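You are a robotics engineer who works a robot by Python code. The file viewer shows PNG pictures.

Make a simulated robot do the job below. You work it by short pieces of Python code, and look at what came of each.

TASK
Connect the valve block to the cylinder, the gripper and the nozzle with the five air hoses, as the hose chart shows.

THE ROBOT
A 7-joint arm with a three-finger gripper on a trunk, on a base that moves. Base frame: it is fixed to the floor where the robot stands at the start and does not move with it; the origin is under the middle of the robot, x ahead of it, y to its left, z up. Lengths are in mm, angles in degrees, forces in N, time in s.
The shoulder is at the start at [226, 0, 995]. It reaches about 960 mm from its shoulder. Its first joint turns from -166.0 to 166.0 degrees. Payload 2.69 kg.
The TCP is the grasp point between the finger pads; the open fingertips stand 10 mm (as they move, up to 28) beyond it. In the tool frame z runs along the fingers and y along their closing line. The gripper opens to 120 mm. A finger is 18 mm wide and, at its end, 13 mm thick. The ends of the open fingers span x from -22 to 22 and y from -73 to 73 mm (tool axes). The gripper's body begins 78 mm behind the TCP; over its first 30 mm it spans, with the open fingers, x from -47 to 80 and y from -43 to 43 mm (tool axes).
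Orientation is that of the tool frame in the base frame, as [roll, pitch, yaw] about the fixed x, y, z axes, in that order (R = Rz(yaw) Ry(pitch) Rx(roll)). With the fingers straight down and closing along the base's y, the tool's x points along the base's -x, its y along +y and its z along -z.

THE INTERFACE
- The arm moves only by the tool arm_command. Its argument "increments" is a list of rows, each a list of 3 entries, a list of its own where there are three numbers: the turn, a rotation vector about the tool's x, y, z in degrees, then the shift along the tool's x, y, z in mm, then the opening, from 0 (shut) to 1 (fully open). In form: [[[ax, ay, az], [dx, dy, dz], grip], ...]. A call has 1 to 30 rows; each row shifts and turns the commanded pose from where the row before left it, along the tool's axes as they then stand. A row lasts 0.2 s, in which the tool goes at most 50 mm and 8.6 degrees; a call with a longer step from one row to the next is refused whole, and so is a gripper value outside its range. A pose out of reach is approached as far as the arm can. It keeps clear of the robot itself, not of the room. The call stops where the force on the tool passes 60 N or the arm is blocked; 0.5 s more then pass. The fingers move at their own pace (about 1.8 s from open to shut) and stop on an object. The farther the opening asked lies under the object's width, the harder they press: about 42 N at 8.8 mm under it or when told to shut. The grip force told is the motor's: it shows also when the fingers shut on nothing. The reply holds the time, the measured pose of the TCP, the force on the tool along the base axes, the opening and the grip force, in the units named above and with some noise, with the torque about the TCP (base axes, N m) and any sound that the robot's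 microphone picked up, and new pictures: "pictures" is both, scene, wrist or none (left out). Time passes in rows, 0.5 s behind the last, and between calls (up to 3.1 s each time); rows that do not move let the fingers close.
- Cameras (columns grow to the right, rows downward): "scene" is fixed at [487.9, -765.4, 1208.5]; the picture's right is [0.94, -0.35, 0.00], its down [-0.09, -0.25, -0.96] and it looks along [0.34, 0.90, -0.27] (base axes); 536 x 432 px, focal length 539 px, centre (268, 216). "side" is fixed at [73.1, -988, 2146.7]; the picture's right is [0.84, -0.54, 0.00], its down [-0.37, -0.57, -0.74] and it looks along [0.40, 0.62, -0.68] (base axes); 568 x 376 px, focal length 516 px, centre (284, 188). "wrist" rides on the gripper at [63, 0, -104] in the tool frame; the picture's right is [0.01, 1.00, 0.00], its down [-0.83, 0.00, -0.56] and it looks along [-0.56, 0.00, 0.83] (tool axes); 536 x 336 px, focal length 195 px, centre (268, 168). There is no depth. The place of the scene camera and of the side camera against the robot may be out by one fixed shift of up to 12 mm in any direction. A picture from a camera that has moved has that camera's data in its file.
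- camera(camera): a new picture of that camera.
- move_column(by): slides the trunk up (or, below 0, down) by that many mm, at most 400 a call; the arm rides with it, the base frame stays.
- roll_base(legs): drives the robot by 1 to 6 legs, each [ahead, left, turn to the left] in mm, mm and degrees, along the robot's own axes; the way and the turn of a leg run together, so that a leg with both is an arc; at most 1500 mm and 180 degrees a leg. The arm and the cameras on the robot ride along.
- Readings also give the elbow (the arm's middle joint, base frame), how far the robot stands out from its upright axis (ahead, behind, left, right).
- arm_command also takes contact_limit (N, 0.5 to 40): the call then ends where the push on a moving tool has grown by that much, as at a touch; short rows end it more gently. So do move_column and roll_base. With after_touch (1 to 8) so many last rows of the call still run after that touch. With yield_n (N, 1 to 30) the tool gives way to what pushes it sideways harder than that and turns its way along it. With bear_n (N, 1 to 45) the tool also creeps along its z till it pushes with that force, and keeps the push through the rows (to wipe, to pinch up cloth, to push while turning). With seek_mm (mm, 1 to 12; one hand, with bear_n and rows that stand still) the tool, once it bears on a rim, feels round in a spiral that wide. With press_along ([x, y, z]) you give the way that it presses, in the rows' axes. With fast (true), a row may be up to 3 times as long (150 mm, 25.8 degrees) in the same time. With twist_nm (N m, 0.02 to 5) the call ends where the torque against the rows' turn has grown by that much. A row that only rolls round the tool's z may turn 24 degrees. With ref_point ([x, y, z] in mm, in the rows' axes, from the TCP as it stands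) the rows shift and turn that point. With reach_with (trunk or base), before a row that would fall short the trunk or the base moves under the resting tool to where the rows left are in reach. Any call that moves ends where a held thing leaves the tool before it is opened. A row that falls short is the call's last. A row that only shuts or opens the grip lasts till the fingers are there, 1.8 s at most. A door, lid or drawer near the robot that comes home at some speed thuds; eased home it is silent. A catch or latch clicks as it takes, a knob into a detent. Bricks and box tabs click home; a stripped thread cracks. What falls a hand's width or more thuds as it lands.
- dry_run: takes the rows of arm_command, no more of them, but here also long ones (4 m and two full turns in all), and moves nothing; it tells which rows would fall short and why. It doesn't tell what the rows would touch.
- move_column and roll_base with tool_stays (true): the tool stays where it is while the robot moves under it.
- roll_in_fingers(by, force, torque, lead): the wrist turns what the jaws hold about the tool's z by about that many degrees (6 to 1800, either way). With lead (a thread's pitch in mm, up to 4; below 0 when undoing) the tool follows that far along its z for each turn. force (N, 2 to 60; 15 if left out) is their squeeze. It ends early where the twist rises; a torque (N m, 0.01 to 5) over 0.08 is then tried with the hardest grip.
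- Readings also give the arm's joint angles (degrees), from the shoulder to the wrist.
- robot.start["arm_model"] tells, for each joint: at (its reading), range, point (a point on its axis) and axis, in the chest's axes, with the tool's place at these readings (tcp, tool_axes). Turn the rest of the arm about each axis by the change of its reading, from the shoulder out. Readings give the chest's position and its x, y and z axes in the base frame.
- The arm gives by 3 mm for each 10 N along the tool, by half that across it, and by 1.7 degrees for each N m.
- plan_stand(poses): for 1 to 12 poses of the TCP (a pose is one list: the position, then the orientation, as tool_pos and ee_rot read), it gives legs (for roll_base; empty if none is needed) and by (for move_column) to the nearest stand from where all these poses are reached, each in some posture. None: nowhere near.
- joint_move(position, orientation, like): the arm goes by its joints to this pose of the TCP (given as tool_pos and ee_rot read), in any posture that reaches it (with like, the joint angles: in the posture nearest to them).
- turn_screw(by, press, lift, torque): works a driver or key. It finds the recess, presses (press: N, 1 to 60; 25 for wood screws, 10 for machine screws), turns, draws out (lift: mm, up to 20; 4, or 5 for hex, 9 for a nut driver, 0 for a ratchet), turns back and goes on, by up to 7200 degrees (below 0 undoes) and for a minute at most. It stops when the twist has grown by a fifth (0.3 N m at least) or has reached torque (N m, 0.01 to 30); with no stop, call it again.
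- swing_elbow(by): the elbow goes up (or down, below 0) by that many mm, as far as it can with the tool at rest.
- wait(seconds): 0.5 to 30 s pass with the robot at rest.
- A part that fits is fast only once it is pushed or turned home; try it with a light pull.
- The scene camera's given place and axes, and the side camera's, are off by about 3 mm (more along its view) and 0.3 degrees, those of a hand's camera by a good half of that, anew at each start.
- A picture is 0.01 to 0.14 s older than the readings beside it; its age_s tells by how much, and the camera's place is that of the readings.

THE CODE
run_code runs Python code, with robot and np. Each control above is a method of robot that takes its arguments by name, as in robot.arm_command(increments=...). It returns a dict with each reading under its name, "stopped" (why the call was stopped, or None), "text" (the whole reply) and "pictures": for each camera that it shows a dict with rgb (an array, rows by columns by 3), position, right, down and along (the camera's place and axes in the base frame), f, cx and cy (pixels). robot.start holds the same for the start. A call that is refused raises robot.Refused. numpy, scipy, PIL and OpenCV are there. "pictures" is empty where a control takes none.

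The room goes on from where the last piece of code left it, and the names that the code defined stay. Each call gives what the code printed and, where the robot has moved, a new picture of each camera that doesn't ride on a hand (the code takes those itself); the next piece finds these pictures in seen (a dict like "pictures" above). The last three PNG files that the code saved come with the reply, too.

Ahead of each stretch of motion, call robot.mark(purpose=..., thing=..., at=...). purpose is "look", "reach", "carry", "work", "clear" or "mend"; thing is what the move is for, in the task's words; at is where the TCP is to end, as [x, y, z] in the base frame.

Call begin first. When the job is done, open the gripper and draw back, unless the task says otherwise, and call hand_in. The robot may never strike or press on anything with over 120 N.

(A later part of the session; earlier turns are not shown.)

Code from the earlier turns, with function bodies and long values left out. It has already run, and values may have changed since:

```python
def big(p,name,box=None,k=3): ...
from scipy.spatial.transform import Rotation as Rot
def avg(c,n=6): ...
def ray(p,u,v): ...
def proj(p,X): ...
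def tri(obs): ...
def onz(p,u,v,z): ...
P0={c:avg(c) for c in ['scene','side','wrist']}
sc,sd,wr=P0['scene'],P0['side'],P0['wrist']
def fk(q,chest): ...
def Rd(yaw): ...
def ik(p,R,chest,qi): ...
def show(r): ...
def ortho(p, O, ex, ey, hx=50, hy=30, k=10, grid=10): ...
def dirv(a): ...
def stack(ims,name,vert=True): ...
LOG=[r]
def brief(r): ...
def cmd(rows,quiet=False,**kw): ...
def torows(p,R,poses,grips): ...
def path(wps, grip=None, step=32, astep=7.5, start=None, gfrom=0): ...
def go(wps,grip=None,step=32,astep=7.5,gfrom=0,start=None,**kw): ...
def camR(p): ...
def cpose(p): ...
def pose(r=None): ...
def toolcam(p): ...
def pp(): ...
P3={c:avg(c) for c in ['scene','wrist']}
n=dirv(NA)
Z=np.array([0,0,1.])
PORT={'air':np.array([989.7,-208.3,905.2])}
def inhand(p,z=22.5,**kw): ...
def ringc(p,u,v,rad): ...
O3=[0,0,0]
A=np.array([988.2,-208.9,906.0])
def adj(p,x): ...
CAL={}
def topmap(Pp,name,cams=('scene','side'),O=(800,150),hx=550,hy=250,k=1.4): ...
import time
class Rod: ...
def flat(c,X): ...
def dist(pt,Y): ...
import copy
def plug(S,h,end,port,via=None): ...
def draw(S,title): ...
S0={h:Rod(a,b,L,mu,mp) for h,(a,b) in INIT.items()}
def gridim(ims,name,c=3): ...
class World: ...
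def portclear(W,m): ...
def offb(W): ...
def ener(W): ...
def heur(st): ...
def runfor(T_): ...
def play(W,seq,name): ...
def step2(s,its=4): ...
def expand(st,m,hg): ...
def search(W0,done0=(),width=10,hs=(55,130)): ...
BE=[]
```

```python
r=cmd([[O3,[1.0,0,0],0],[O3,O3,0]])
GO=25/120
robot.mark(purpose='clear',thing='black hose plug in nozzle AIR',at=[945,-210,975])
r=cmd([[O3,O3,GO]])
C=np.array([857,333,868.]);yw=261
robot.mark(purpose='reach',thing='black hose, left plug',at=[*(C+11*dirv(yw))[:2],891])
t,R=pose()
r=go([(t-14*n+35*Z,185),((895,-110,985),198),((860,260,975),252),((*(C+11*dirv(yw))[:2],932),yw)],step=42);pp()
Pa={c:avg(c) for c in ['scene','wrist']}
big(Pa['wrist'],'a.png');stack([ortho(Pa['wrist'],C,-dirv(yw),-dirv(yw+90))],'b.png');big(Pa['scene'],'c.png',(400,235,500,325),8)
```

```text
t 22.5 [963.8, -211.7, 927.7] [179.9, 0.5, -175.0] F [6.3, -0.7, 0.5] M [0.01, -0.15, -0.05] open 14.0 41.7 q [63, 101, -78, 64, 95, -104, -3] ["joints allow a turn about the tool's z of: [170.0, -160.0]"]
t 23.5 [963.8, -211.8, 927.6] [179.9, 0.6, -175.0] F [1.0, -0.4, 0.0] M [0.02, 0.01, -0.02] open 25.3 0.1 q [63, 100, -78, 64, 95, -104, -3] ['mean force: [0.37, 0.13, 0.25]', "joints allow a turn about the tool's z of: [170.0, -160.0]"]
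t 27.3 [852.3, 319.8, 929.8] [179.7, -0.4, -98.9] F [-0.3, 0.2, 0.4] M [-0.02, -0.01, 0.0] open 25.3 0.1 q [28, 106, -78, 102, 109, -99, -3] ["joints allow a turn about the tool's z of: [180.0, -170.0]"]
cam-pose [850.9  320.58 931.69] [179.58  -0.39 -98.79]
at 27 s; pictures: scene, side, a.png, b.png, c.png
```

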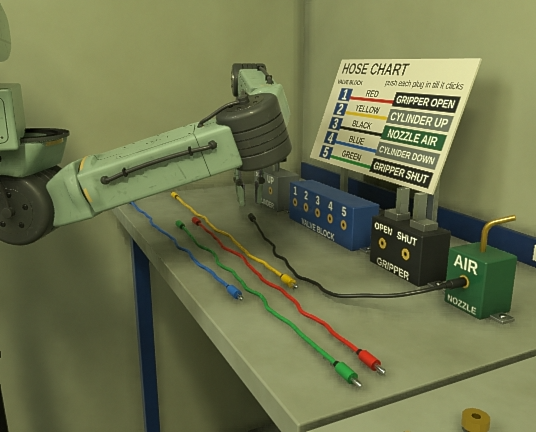

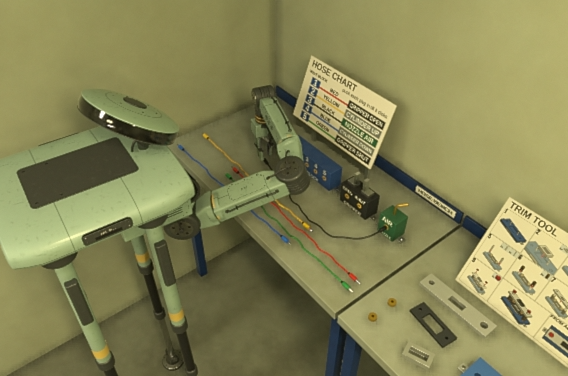

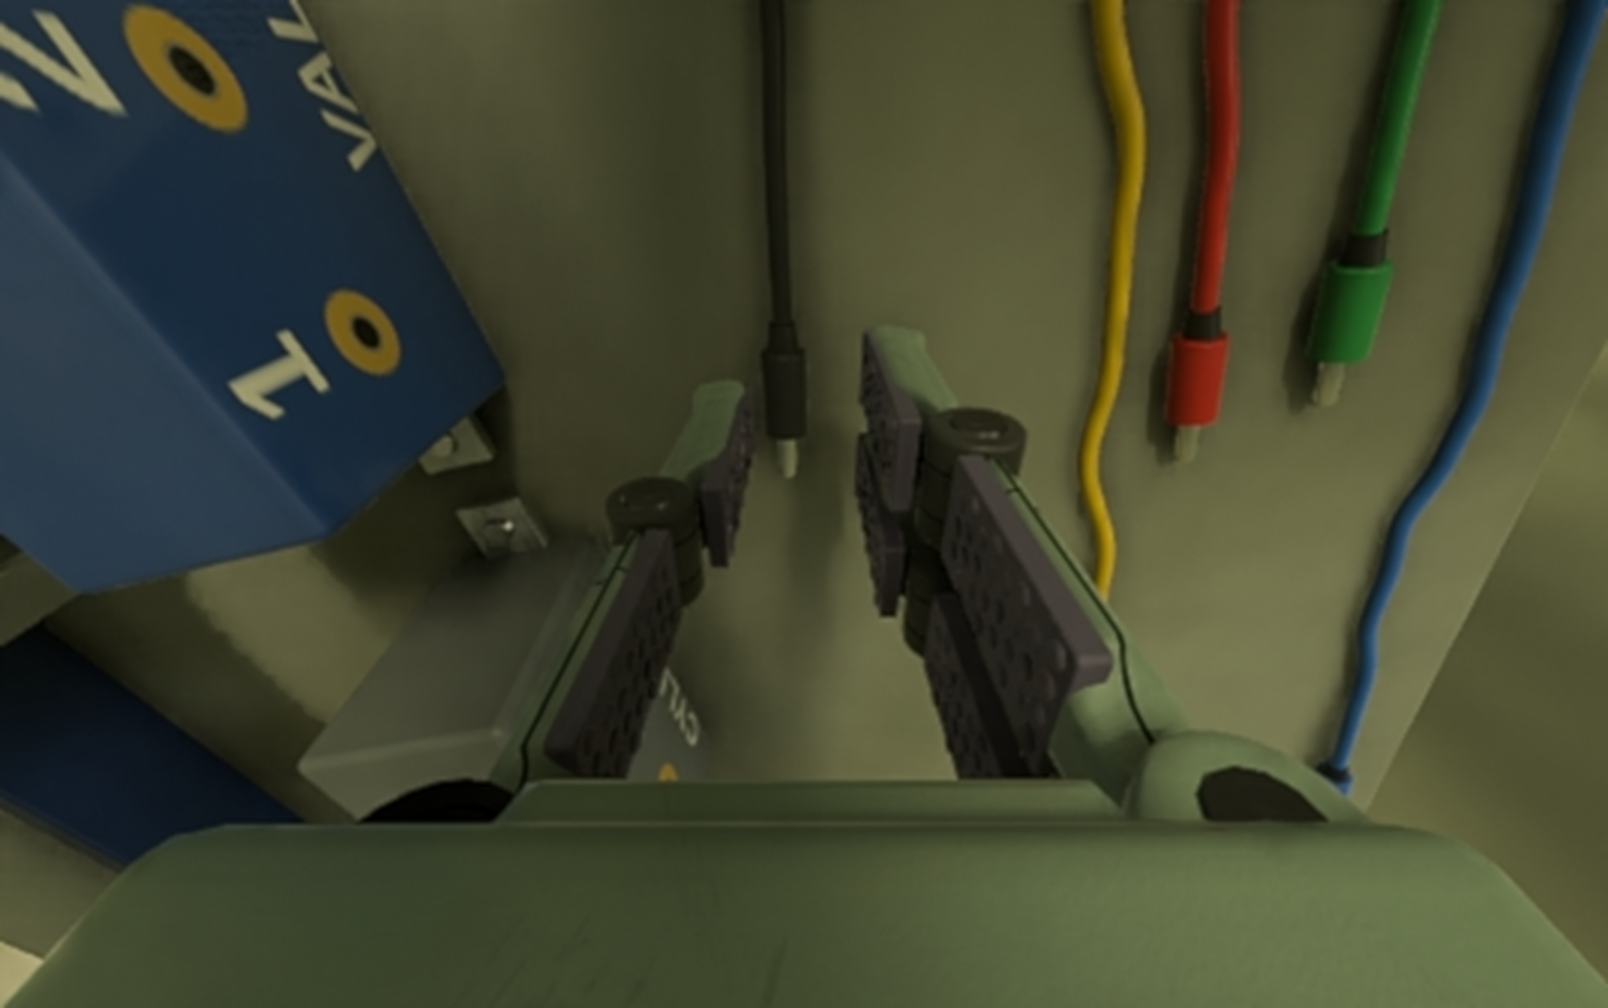

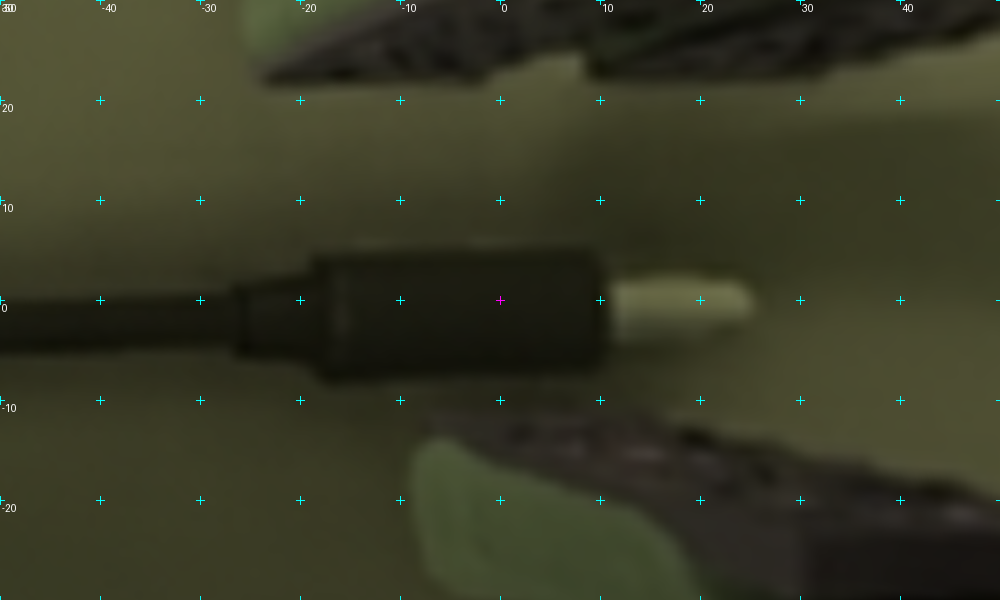

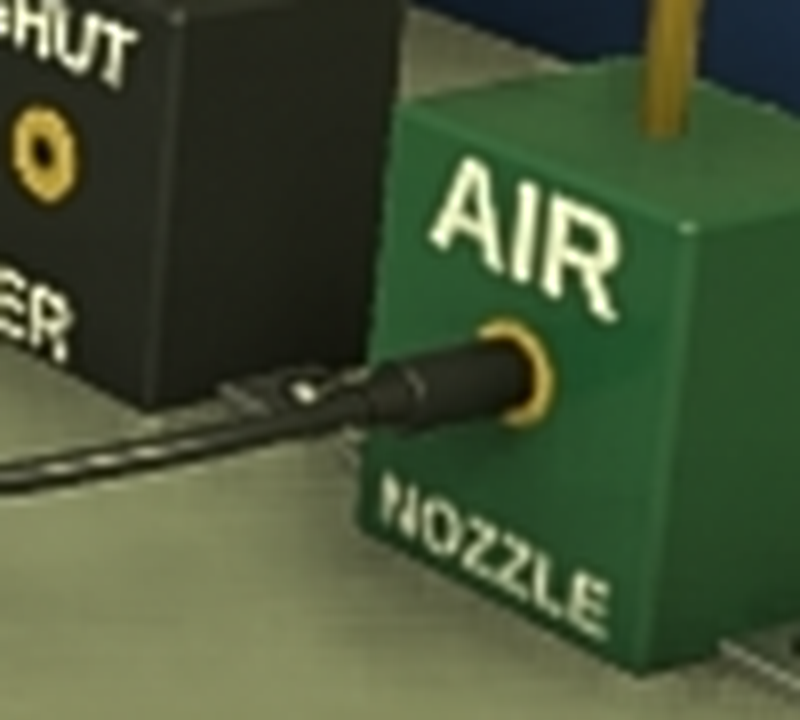

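```python
wa=Pa['wrist']
for z in(904,906,908):
    a=onz(wa,366/3,333/3,z);b=onz(wa,193/3,72/3,z);print(z,a,b,np.linalg.norm(a-b),(a-A)@n,(b-A)@n)
CMD=[None]
_cmd=cmd
def cmd(rows,quiet=False,**kw):
    r=_cmd(rows,quiet,**kw)
    if CMD[0] is not None and not r['stopped']:
        p,R=CMD[0]
        for a,d,g in rows: p=p+R@np.array(d,float);R=R@Rot.from_rotvec(np.radians(a)).as_matrix()
        CMD[0]=(p,R)
    else: CMD[0]=None
    return r
def descend(C,yw,da,dl,dyaw,thing,z=890.7):
    global Cg,ywg
    Cg=C-dirv(yw)*da-dirv(yw+90)*dl;ywg=yw+dyaw
    tg=Cg+11*dirv(ywg);tg[2]=z;print('target',tg,ywg)
    robot.mark(purpose='reach',thing=thing,at=tg.tolist())
    r=go([(tg,ywg)],step=12,contact_limit=5);pp();return r
r=descend(C,yw,-4,-1.2,1.5,'black hose, left plug')
Pb=avg('wrist')
stack([inhand(Pb),inhand(P3['wrist'])],'a.png')
```

```text
904 [945.61 284.71 904.  ] [950.15 236.06 904.  ] 48.86487078694478 0.598148816342337 0.8753340280960105
906 [944.06 284.33 906.  ] [948.52 236.41 906.  ] 48.12505442378133 -0.9860834193038588 -0.7130948042458927
908 [942.5  283.95 908.  ] [946.9  236.76 908.  ] 47.3852380606179 -2.5703156549499337 -2.3015236365877936
target [856.12 317.96 890.7 ] 262.5
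t 29.4 [858.2, 317.7, 889.0] [179.9, 0.2, -97.8] F [0.0, -0.2, 0.0] M [-0.03, 0.02, -0.02] open 25.3 0.1 q [28, 103, -81, 104, 105, -96, -4] ["joints allow a turn about the tool's z of: [180.0, -170.0]"]
cam-pose [856.48 318.2  891.38] [179.76   0.07 -97.71]
at 29 s; pictures: scene, side, a.png
```

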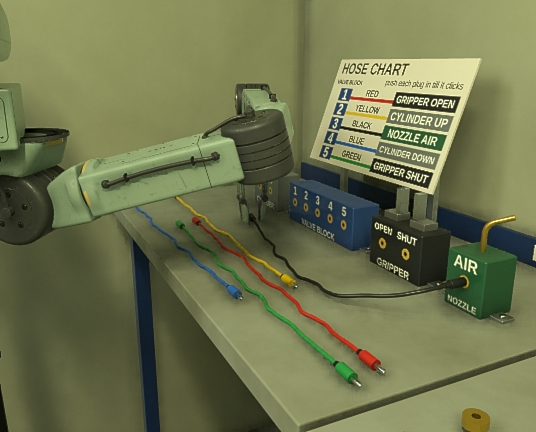

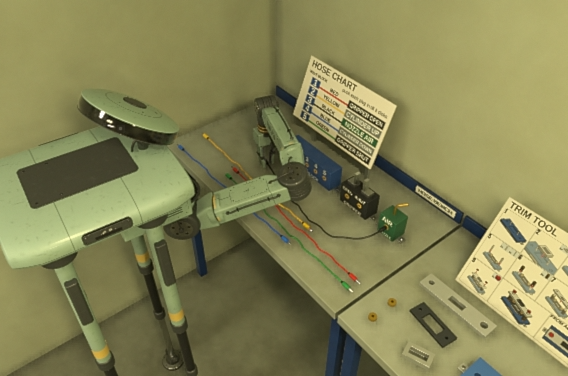

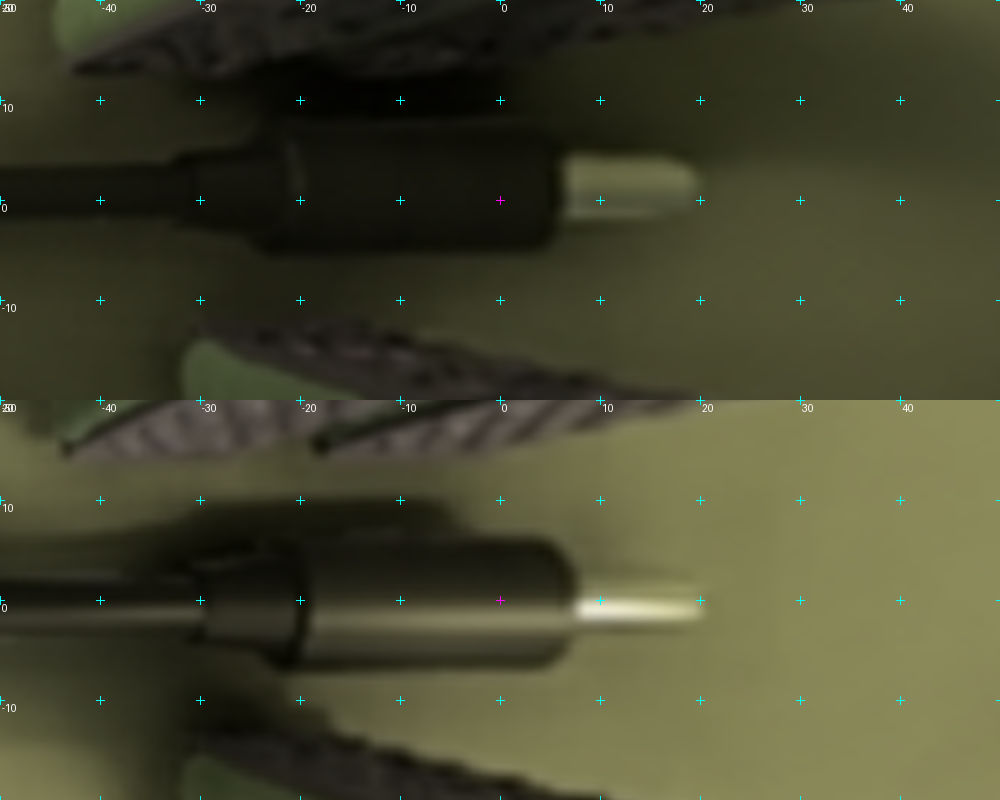

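```python
PORT.update(v1=np.array([943.9,284.3,906.2]),v2=np.array([948.3,236.5,906.2]),v3=np.array([952.6,188.7,906.2]),v4=np.array([956.8,140.9,906.2]),v5=np.array([961,93.1,906.2]),
  shut=np.array([977.3,-84,906.2]),open=np.array([972,-24.2,906.2]))
r=cmd([[O3,[0.9,1.0,0],GO],[O3,O3,0]]);pp()
assert 12<r['opening']<15.5
Pc=avg('wrist')
pre=PORT['v3']-48*n+22.8*Z
robot.mark(purpose='carry',thing='black hose plug to valve block port 3',at=(PORT['v3']-23.5*n+22.5*Z).tolist())
t,R=pose()
r=go([((862,305,935),252),((890,225,942),207),(pre,185)],step=24,astep=6.5);pp()
def preview(port):
    global Pd
    Pd={c:avg(c) for c in ['scene','wrist']}
    big(Pd['wrist'],'a.png',k=2)
    stack([inhand(Pc),inhand(Pd['wrist']),ortho(adj(Pd['scene'],CAL['scene']),PORT[port],n,Z,hx=100,hy=25,k=5)],'b.png')
preview('v3')
```

```text
t 30.6 [856.9, 317.2, 889.5] [179.9, 0.2, -97.8] F [0.6, 0.3, 0.6] M [0.03, -0.01, 0.01] open 14.1 41.9 q [28, 103, -81, 105, 105, -95, -4] ["joints allow a turn about the tool's z of: [180.0, -170.0]"]
cam-pose [855.39 316.86 891.34] [179.79  -0.06 -97.71]
t 33.9 [904.2, 184.2, 928.1] [179.8, 0.3, -174.8] F [-0.5, -0.5, -0.3] M [0.03, -0.04, -0.01] open 14.1 41.8 q [45, 110, -81, 101, 111, -94, 53] ["joints allow a turn about the tool's z of: [120.0, -230.0]"]
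cam-pose [904.72 186.03 929.3 ] [ 179.62    0.27 -174.86]
at 34 s; pictures: scene, side, a.png, b.png
```

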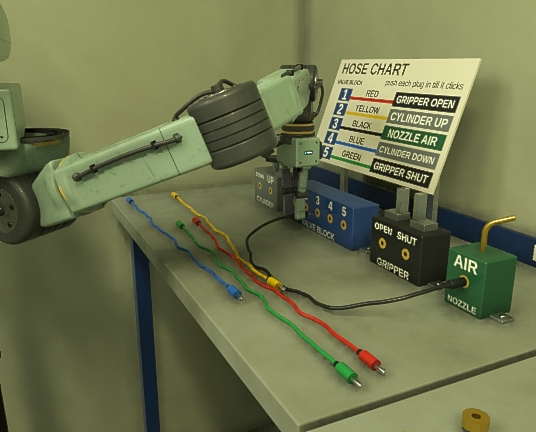

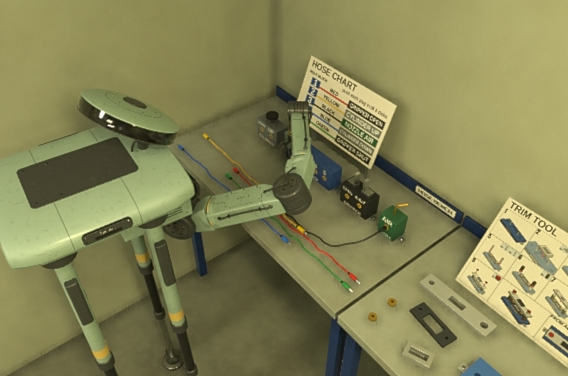

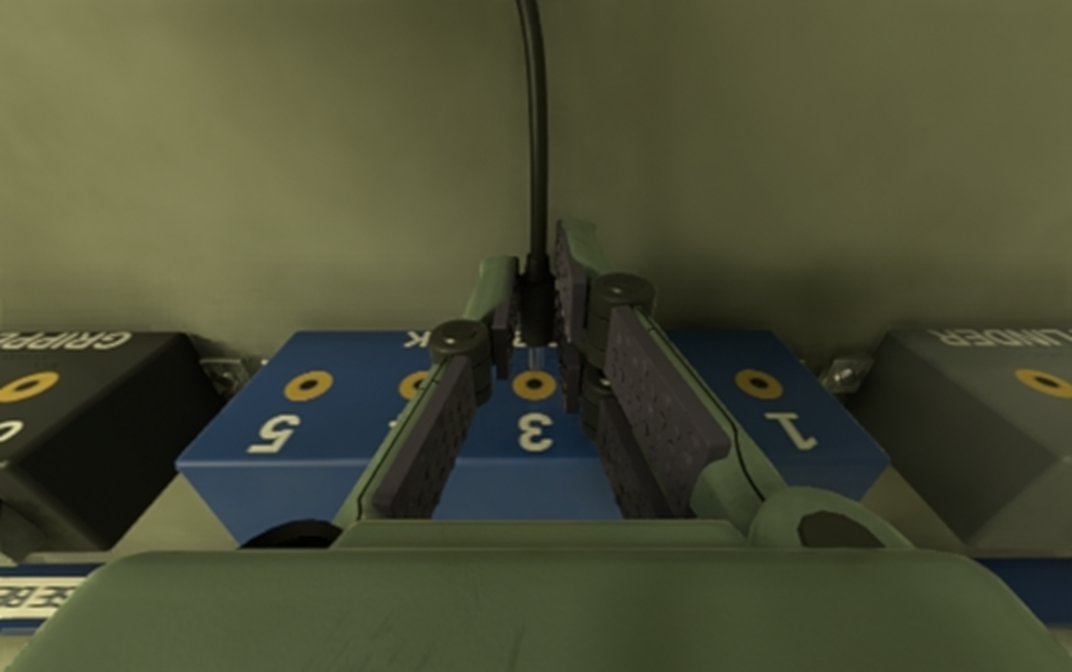

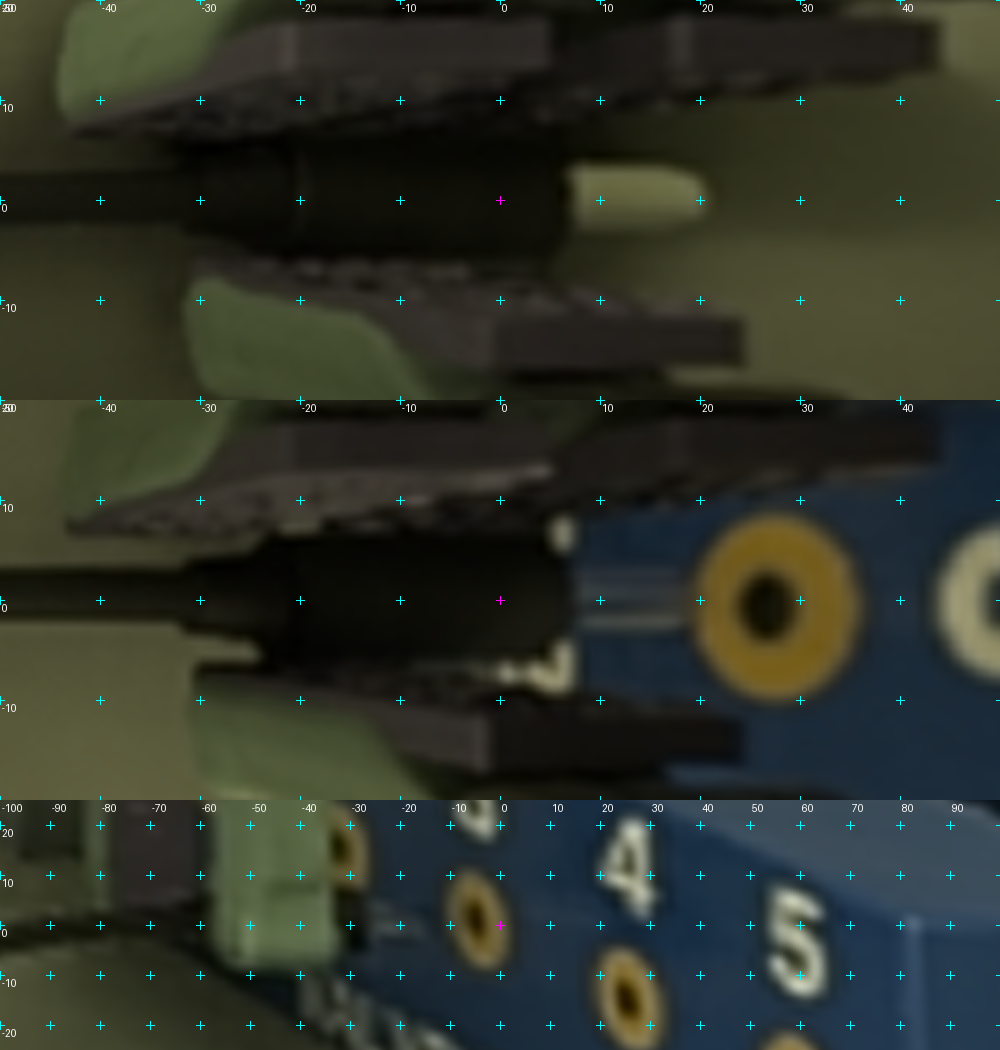

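```python
wd=Pd['wrist'];tc=toolcam(wd)
u1=ringc(wd,758/2,384/2,15);u5=ringc(wd,309/2,386/2,15)
for z in(22,23,24): print(z,np.linalg.norm(onz(tc,*u1,z)-onz(tc,*u5,z)),onz(tc,*u1,z),onz(tc,*u5,z))
print('up',onz(wd,1046/2,382/2,906.2),'open',onz(wd,24/2,387/2,906.2),'v1',onz(wd,*u1,906.2),'v5',onz(wd,*u5,906.2))
def insert(port,thing,dist,front,dy,dz):
    # dist: port's reading in the in-hand view, front: that of the plug body's front arc
    robot.mark(purpose='work',thing='push '+thing+' home',at=(PORT[port]-23.5*n+22.5*Z).tolist())
    CMD[0]=pose();tr=dist-0.3-(front-6.8);k=int(np.ceil((tr-5)/3))
    rows=[[O3,[-2.5,dy,dz],0]]+[[O3,[-(tr-5)/k,0,0],0]]*k+[[O3,[-1.25,0,0],0]]*2
    r=cmd(rows,contact_limit=24);pp()
    a=avg('wrist',3);ims=[inhand(a)]
    if 'snap' in r['text'] and not r['stopped']:
        F=-np.array(r['ft_force'])@n;b=float(np.clip((F+6.5)/3.5,2,7))
        robot.mark(purpose='work',thing='light pull on '+thing,at=(PORT[port]-25*n+22.5*Z).tolist())
        r=cmd([[O3,[b/2,0,0],0]]*2+[[O3,O3,0]]*2);ims.append(inhand(avg('wrist',3)))
    stack(ims,'a.png');return r
r=insert('v3','black hose plug in valve block port 3',26.7,7.2,-0.8,0)
Pe={c:avg(c) for c in ['scene','side']};topmap(Pe,'b.png')
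```

```text
22 191.6569524531754 [-46.23  94.65  22.  ] [-48.06 -97.    22.  ]
23 193.17803937740695 [-47.09  95.4   23.  ] [-48.94 -97.77  23.  ]
24 194.6991263016385 [-47.95  96.16  24.  ] [-49.82 -98.53  24.  ]
up [931.29 409.78 906.2 ] open [973.08 -26.78 906.2 ] v1 [943.93 286.24 906.2 ] v5 [962.03  93.41 906.2 ]
t 36.0 [924.9, 185.6, 928.2] [179.7, -0.4, -174.6] F [-12.9, -1.2, 1.1] M [-0.01, 0.19, 0.02] open 14.1 41.7 q [42, 109, -82, 96, 111, -95, 50] ["joints allow a turn about the tool's z of: [120.0, -220.0]"]
cam-pose [925.28 186.78 929.48] [ 179.7    -0.58 -174.72]
at 36 s; pictures: scene, side, a.png, b.png
```

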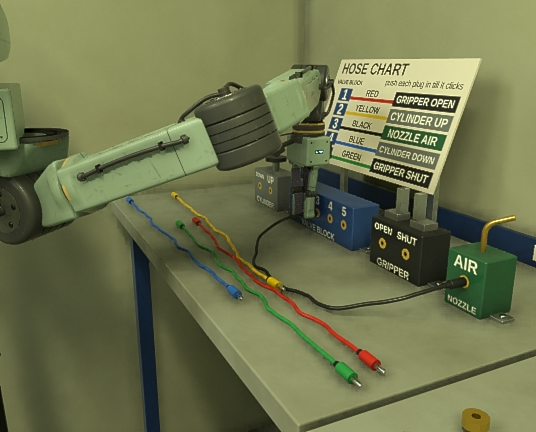

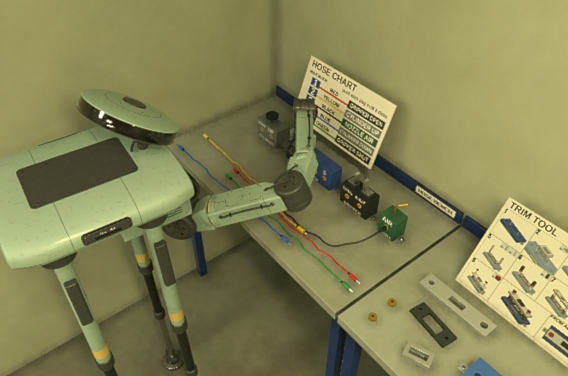

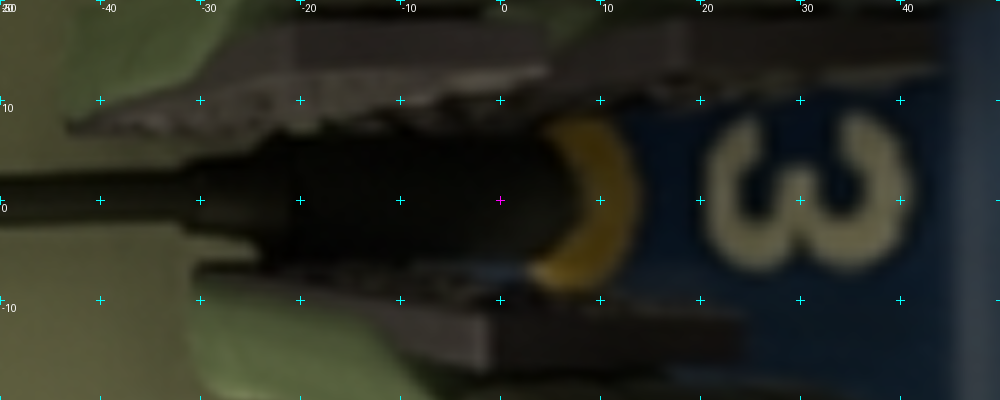

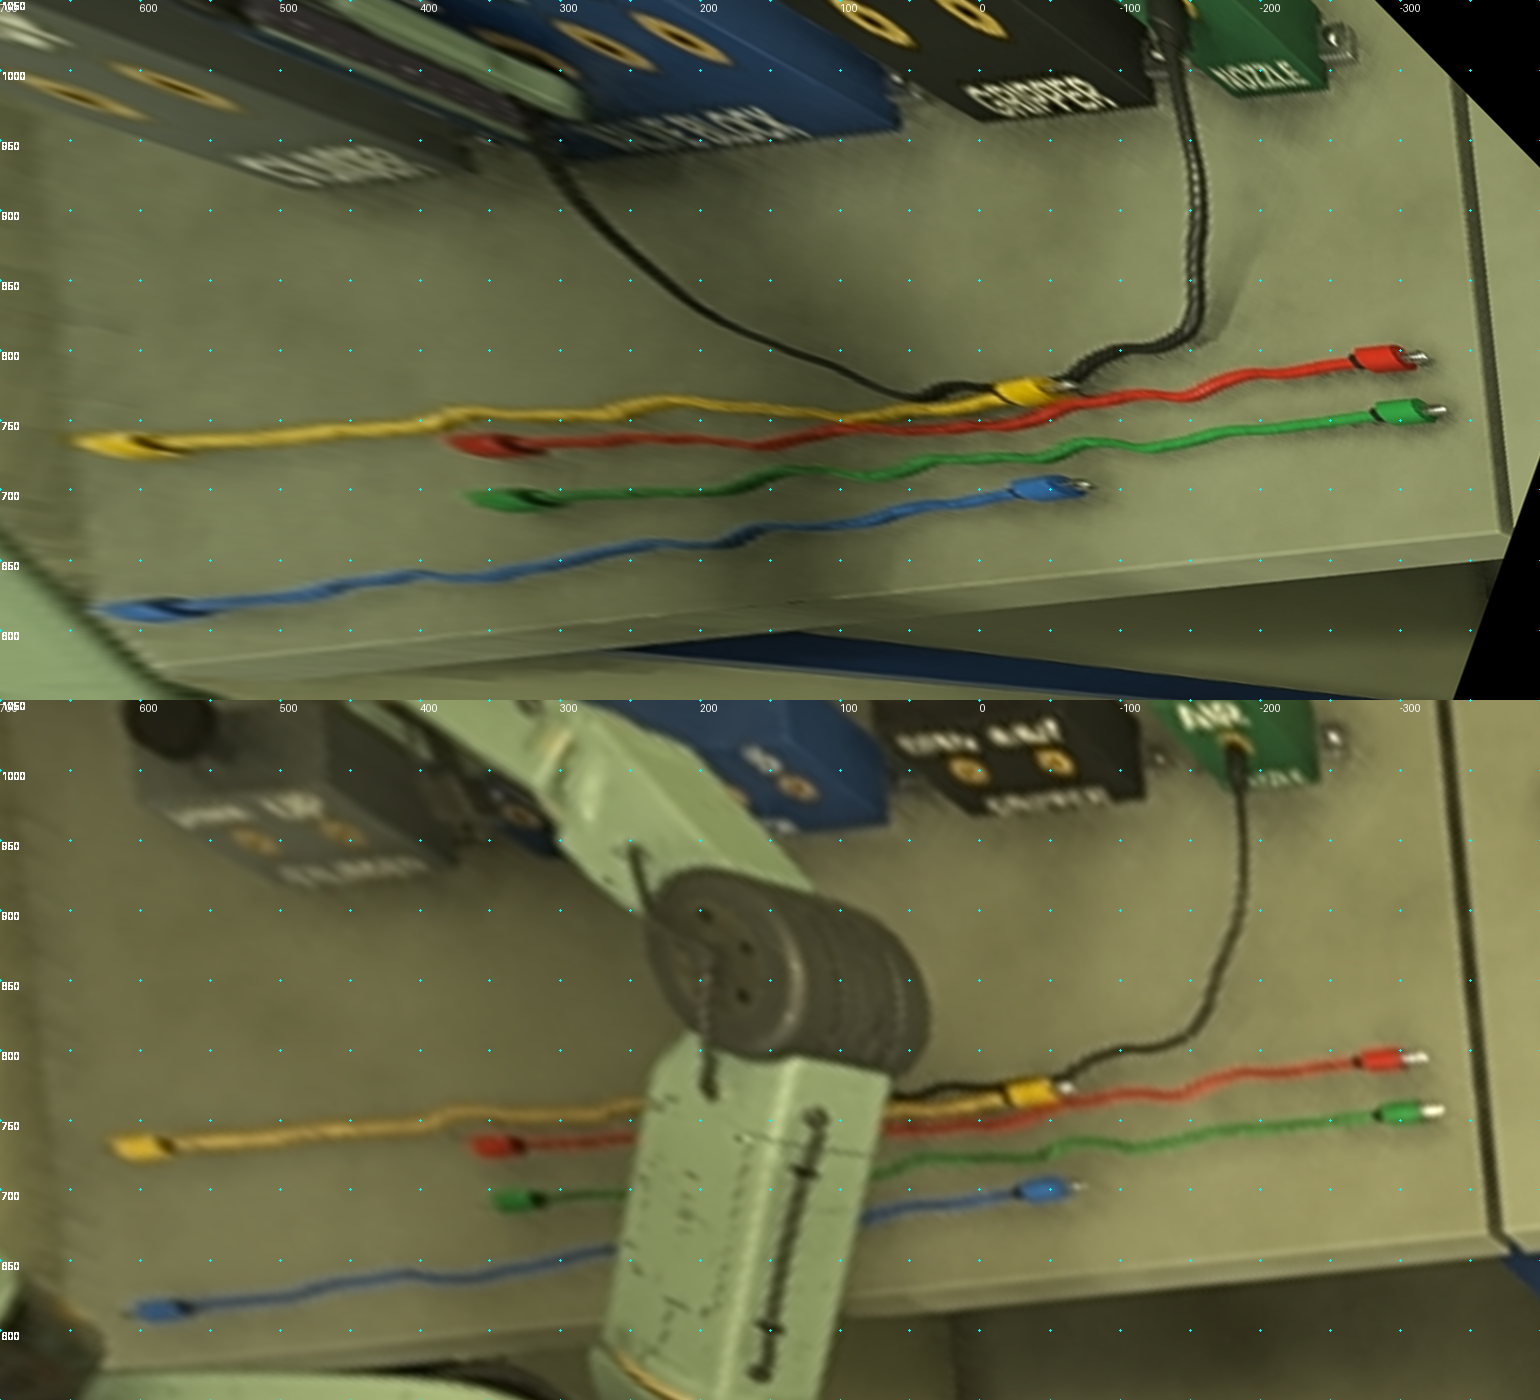

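```python
r=cmd([[O3,[-1.25,0.1,0],0]]*2,contact_limit=18);pp()
stack([inhand(avg('wrist',3))],'a.png')
big(Pe['scene'],'b.png',(230,250,330,320),12)
```

```text
t 36.7 [928.7, 186.4, 928.1] [179.7, -0.3, -174.5] F [-9.7, -1.0, 0.1] M [0.0, 0.19, -0.01] open 14.1 42.1 q [42, 109, -83, 95, 110, -95, 50] ["joints allow a turn about the tool's z of: [120.0, -220.0]", 'heard: snap']
cam-pose [927.97 186.59 928.92] [ 179.72   -0.35 -174.54]
at 37 s; pictures: scene, side, a.png, b.png
```

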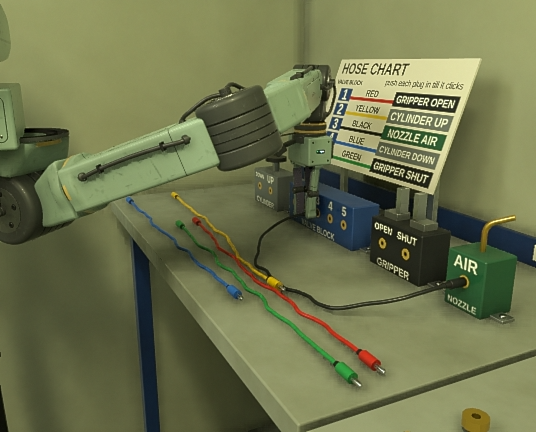

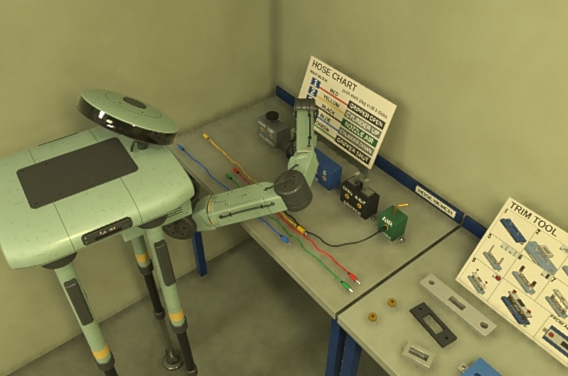

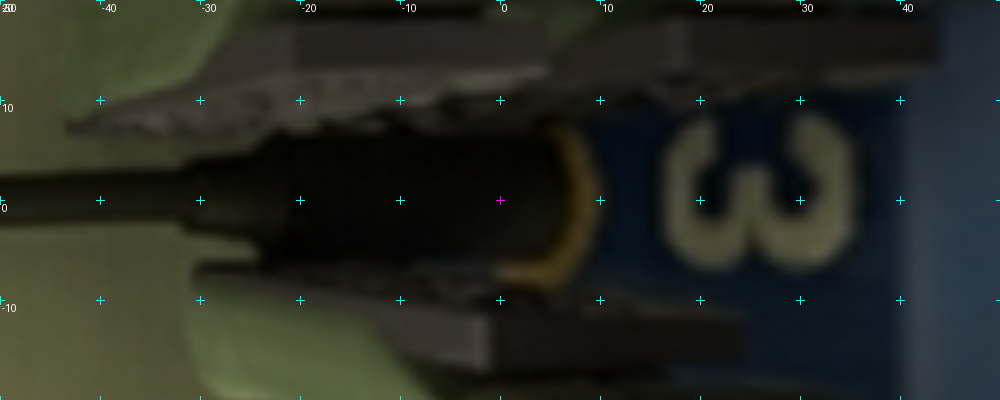

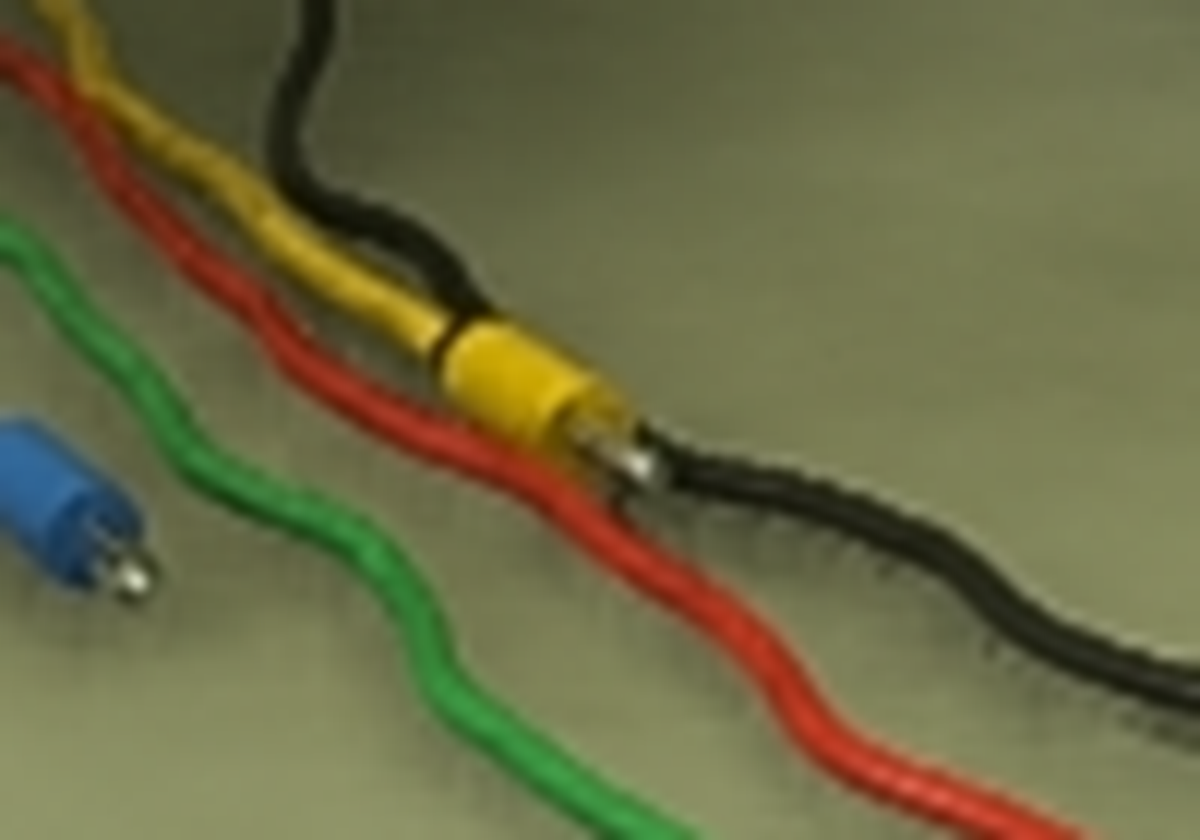

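```python
def pull(port,thing):
    F=-np.array(LOG[-1]['ft_force'])@n;b=float(np.clip((F+6.5)/3.5,2,7))
    robot.mark(purpose='work',thing='light pull on '+thing,at=(PORT[port]-25*n+22.5*Z).tolist())
    return cmd([[O3,[b/2,0,0],0]]*2+[[O3,O3,0]]*2)
r=pull('v3','black hose plug in valve block port 3')
Pe={c:avg(c) for c in ['scene','side','wrist']}
stack([inhand(Pe['wrist'])],'a.png')
def colc(p,u,v,rad,f):
    im=p['rgb'].astype(float);y,x=np.mgrid[:im.shape[0],:im.shape[1]]+.5;w=np.clip(f(im[...,0],im[...,1],im[...,2]),0,None)
    for i in range(4):
        m=((x-u)**2+(y-v)**2<rad**2)*w;u=(m*x).sum()/m.sum();v=(m*y).sum()/m.sum()
    return u,v
fy=lambda r_,g,b:np.minimum(r_,g*1.2)-2*b-20
for PP,X in((P0,(795,-32,868)),(Pe,(768,-35,870))):
    a=adj(PP['scene'],CAL['scene']);b=adj(PP['side'],CAL['side'])
    print(tri([(a,*colc(a,*proj(a,X),8,fy)),(b,*colc(b,*proj(b,X),5,fy))]))
print('wall',onz(wr,1180/3,0,0),onz(wr,1115/3,320/3,0))
big(Pe['side'],'b.png',(280,205,340,255),16)
```

```text
t 37.6 [928.5, 186.5, 927.7] [179.7, 0.3, -174.8] F [2.3, -0.4, 0.0] M [-0.01, -0.01, -0.01] open 14.1 41.3 q [42, 109, -82, 96, 110, -95, 50] ['mean force: [1.82, -0.21, -0.15]', "joints allow a turn about the tool's z of: [120.0, -220.0]"]
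(array([793.16, -32.32, 867.84]), [array([-0.3,  0. ]), array([ 0.1, -0. ])])
(array([768.02, -37.19, 868.91]), [array([-0. , -0.1]), array([-0.,  0.])])
wall [344.88 655.56   0.  ] [850.29 704.82   0.  ]
at 38 s; pictures: scene, side, a.png, b.png
```

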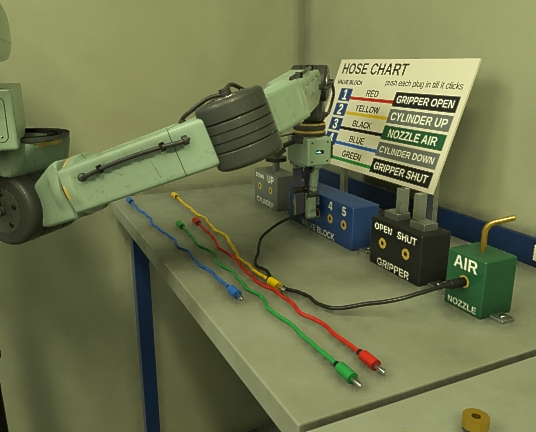

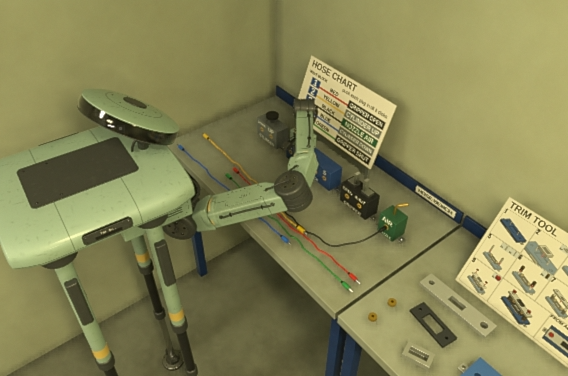

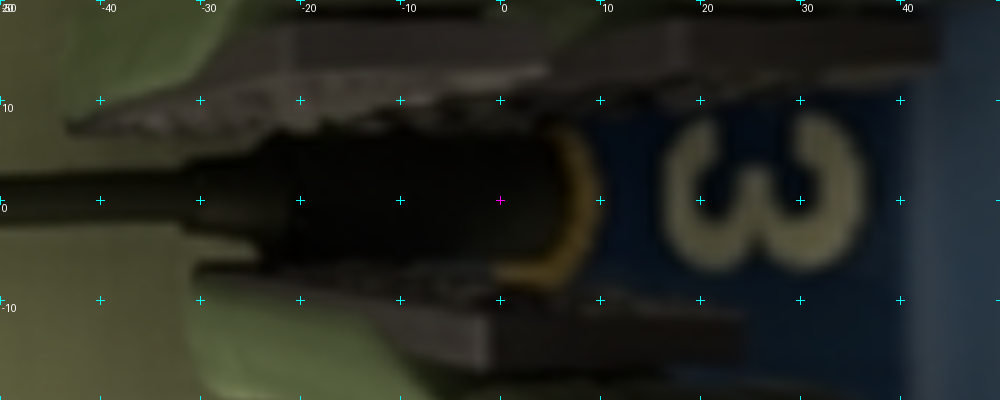

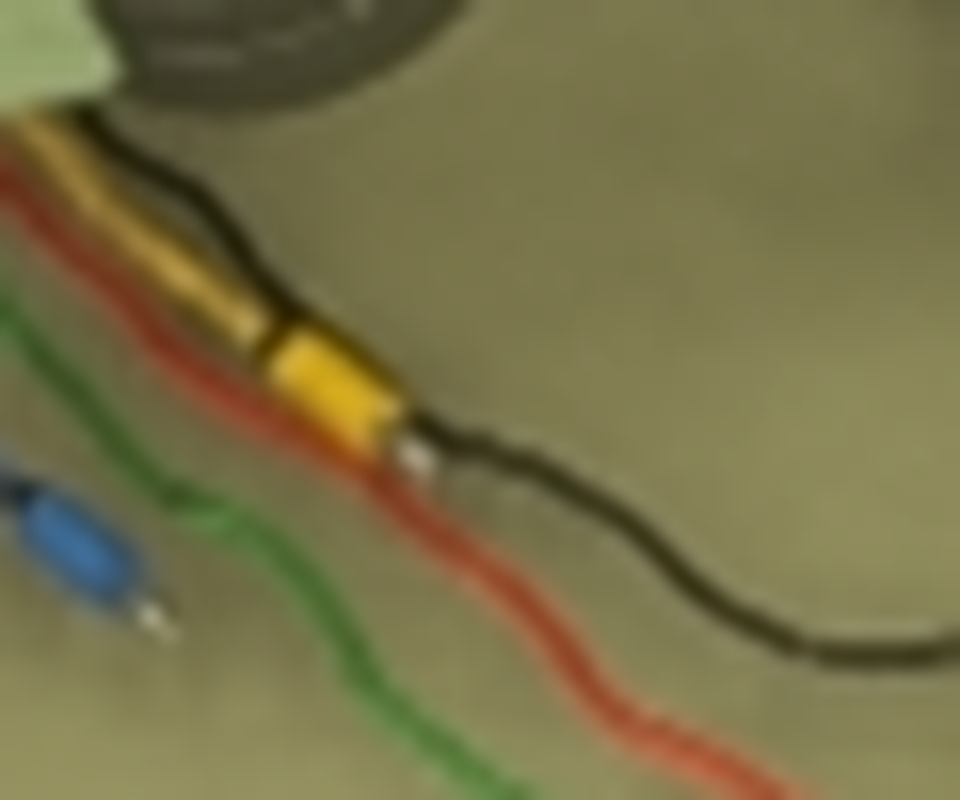

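```python
WS=[]
for L_,mu_ in((135,.25),(110,.2)):
    W=World(S0,L_,mu_,70);W.plug('blkL',3,50);WS.append(W);print(W.X[33].round(),W.X[:33,0].min())
ORD=['yelL redL redR grnR yelR bluL bluR grnL','redL redR grnR yelL bluL bluR yelR grnL','yelL grnR redR bluL redL bluR yelR grnL','yelL redR grnR yelR redL bluR bluL grnL','redL yelL redR grnR yelR bluR bluL grnL','redL yelL bluL redR grnR bluR yelR grnL','yelL redR grnR redL yelR bluL bluR grnL','redL yelL redR grnR bluR bluL yelR grnL']
t0=time.time();IM={}
for oi,o in enumerate(ORD):
    for wi,W0 in enumerate(WS):
        W=copy.deepcopy(W0);out=[];ims=[]
        for m in o.split():
            c=W.clear(m);W.dmin=9;W.plug(m,8,90);out.append(f'{m}:{min(c)}/{W.dmin:.1f}/{offb(W):.0f}');ims.append(W.img(out[-1]))
        IM[oi,wi]=ims;print(oi,wi,' '.join(out))
print(time.time()-t0)
gridim(IM[4,0],'a.png');gridim(IM[5,0],'b.png')
```

```text
[747. -35.   9.] 759.2470828924645
[756. -34.   6.] 764.6084950527342
0 0 yelL:99/4.3/0 redL:28/4.8/0 redR:23/4.6/0 grnR:99/4.3/0 yelR:50/3.7/0 bluL:99/2.9/0 bluR:81/2.8/0 grnL:0/0.0/0
0 1 yelL:99/5.4/0 redL:30/4.7/0 redR:27/4.8/0 grnR:99/4.5/0 yelR:40/3.7/0 bluL:99/2.5/0 bluR:80/2.5/0 grnL:0/1.2/0
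1 0 redL:24/4.8/0 redR:25/4.5/0 grnR:99/4.8/0 yelL:99/4.3/0 bluL:99/4.2/0 bluR:71/4.1/0 yelR:10/3.5/0 grnL:7/0.0/0
1 1 redL:25/4.7/0 redR:27/4.6/0 grnR:99/4.4/0 yelL:99/4.4/0 bluL:99/4.4/0 bluR:70/3.4/0 yelR:10/3.0/0 grnL:27/1.1/0
2 0 yelL:99/4.3/0 grnR:33/4.5/0 redR:99/4.1/0 bluL:99/4.0/0 redL:72/2.5/0 bluR:50/2.2/0 yelR:30/2.8/0 grnL:10/0.1/0
2 1 yelL:99/5.4/0 grnR:34/4.6/0 redR:99/3.8/0 bluL:99/4.1/0 redL:61/2.9/0 bluR:55/3.3/0 yelR:18/3.0/0 grnL:99/0.2/0
3 0 yelL:99/4.3/0 redR:32/4.7/0 grnR:99/4.4/0 yelR:25/3.6/0 redL:32/3.1/0 bluR:53/3.2/0 bluL:99/3.1/0 grnL:0/0.0/0
3 1 yelL:99/5.4/0 redR:33/4.1/0 grnR:99/4.0/0 yelR:19/3.7/0 redL:55/3.8/0 bluR:64/3.8/0 bluL:99/2.4/0 grnL:0/1.1/0
4 0 redL:24/4.8/0 yelL:99/4.1/0 redR:15/3.4/0 grnR:99/4.2/0 yelR:30/3.7/0 bluR:59/3.7/0 bluL:99/2.4/0 grnL:0/0.0/0
4 1 redL:25/4.7/0 yelL:99/4.2/0 redR:19/4.1/0 grnR:99/4.4/0 yelR:21/3.7/0 bluR:66/3.8/0 bluL:99/2.3/0 grnL:7/1.1/0
5 0 redL:24/4.8/0 yelL:99/4.1/0 bluL:99/4.0/0 redR:10/4.0/0 grnR:99/4.5/0 bluR:75/4.0/0 yelR:28/3.6/0 grnL:8/0.0/0
5 1 redL:25/4.7/0 yelL:99/4.2/0 bluL:99/3.9/0 redR:13/4.1/0 grnR:99/4.3/0 bluR:72/4.0/0 yelR:23/3.5/0 grnL:27/1.2/0
6 0 yelL:99/4.3/0 redR:32/4.7/0 grnR:99/4.4/0 redL:62/3.9/0 yelR:25/3.4/0 bluL:99/3.0/0 bluR:81/2.8/0 grnL:0/0.0/0
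6 1 yelL:99/5.4/0 redR:33/4.1/0 grnR:99/4.0/0 redL:75/3.8/0 yelR:20/3.2/0 bluL:99/2.5/0 bluR:78/2.5/0 grnL:0/1.2/0
7 0 redL:24/4.8/0 yelL:99/4.1/0 redR:15/3.4/0 grnR:99/4.2/0 bluR:37/4.1/0 bluL:99/4.0/0 yelR:40/3.6/0 grnL:0/0.0/0
7 1 redL:25/4.7/0 yelL:99/4.2/0 redR:19/4.1/0 grnR:99/4.4/0 bluR:51/3.8/0 bluL:99/3.9/0 yelR:27/3.4/0 grnL:27/2.0/0
241.20325899124146
at 38 s; pictures: a.png, b.png
```

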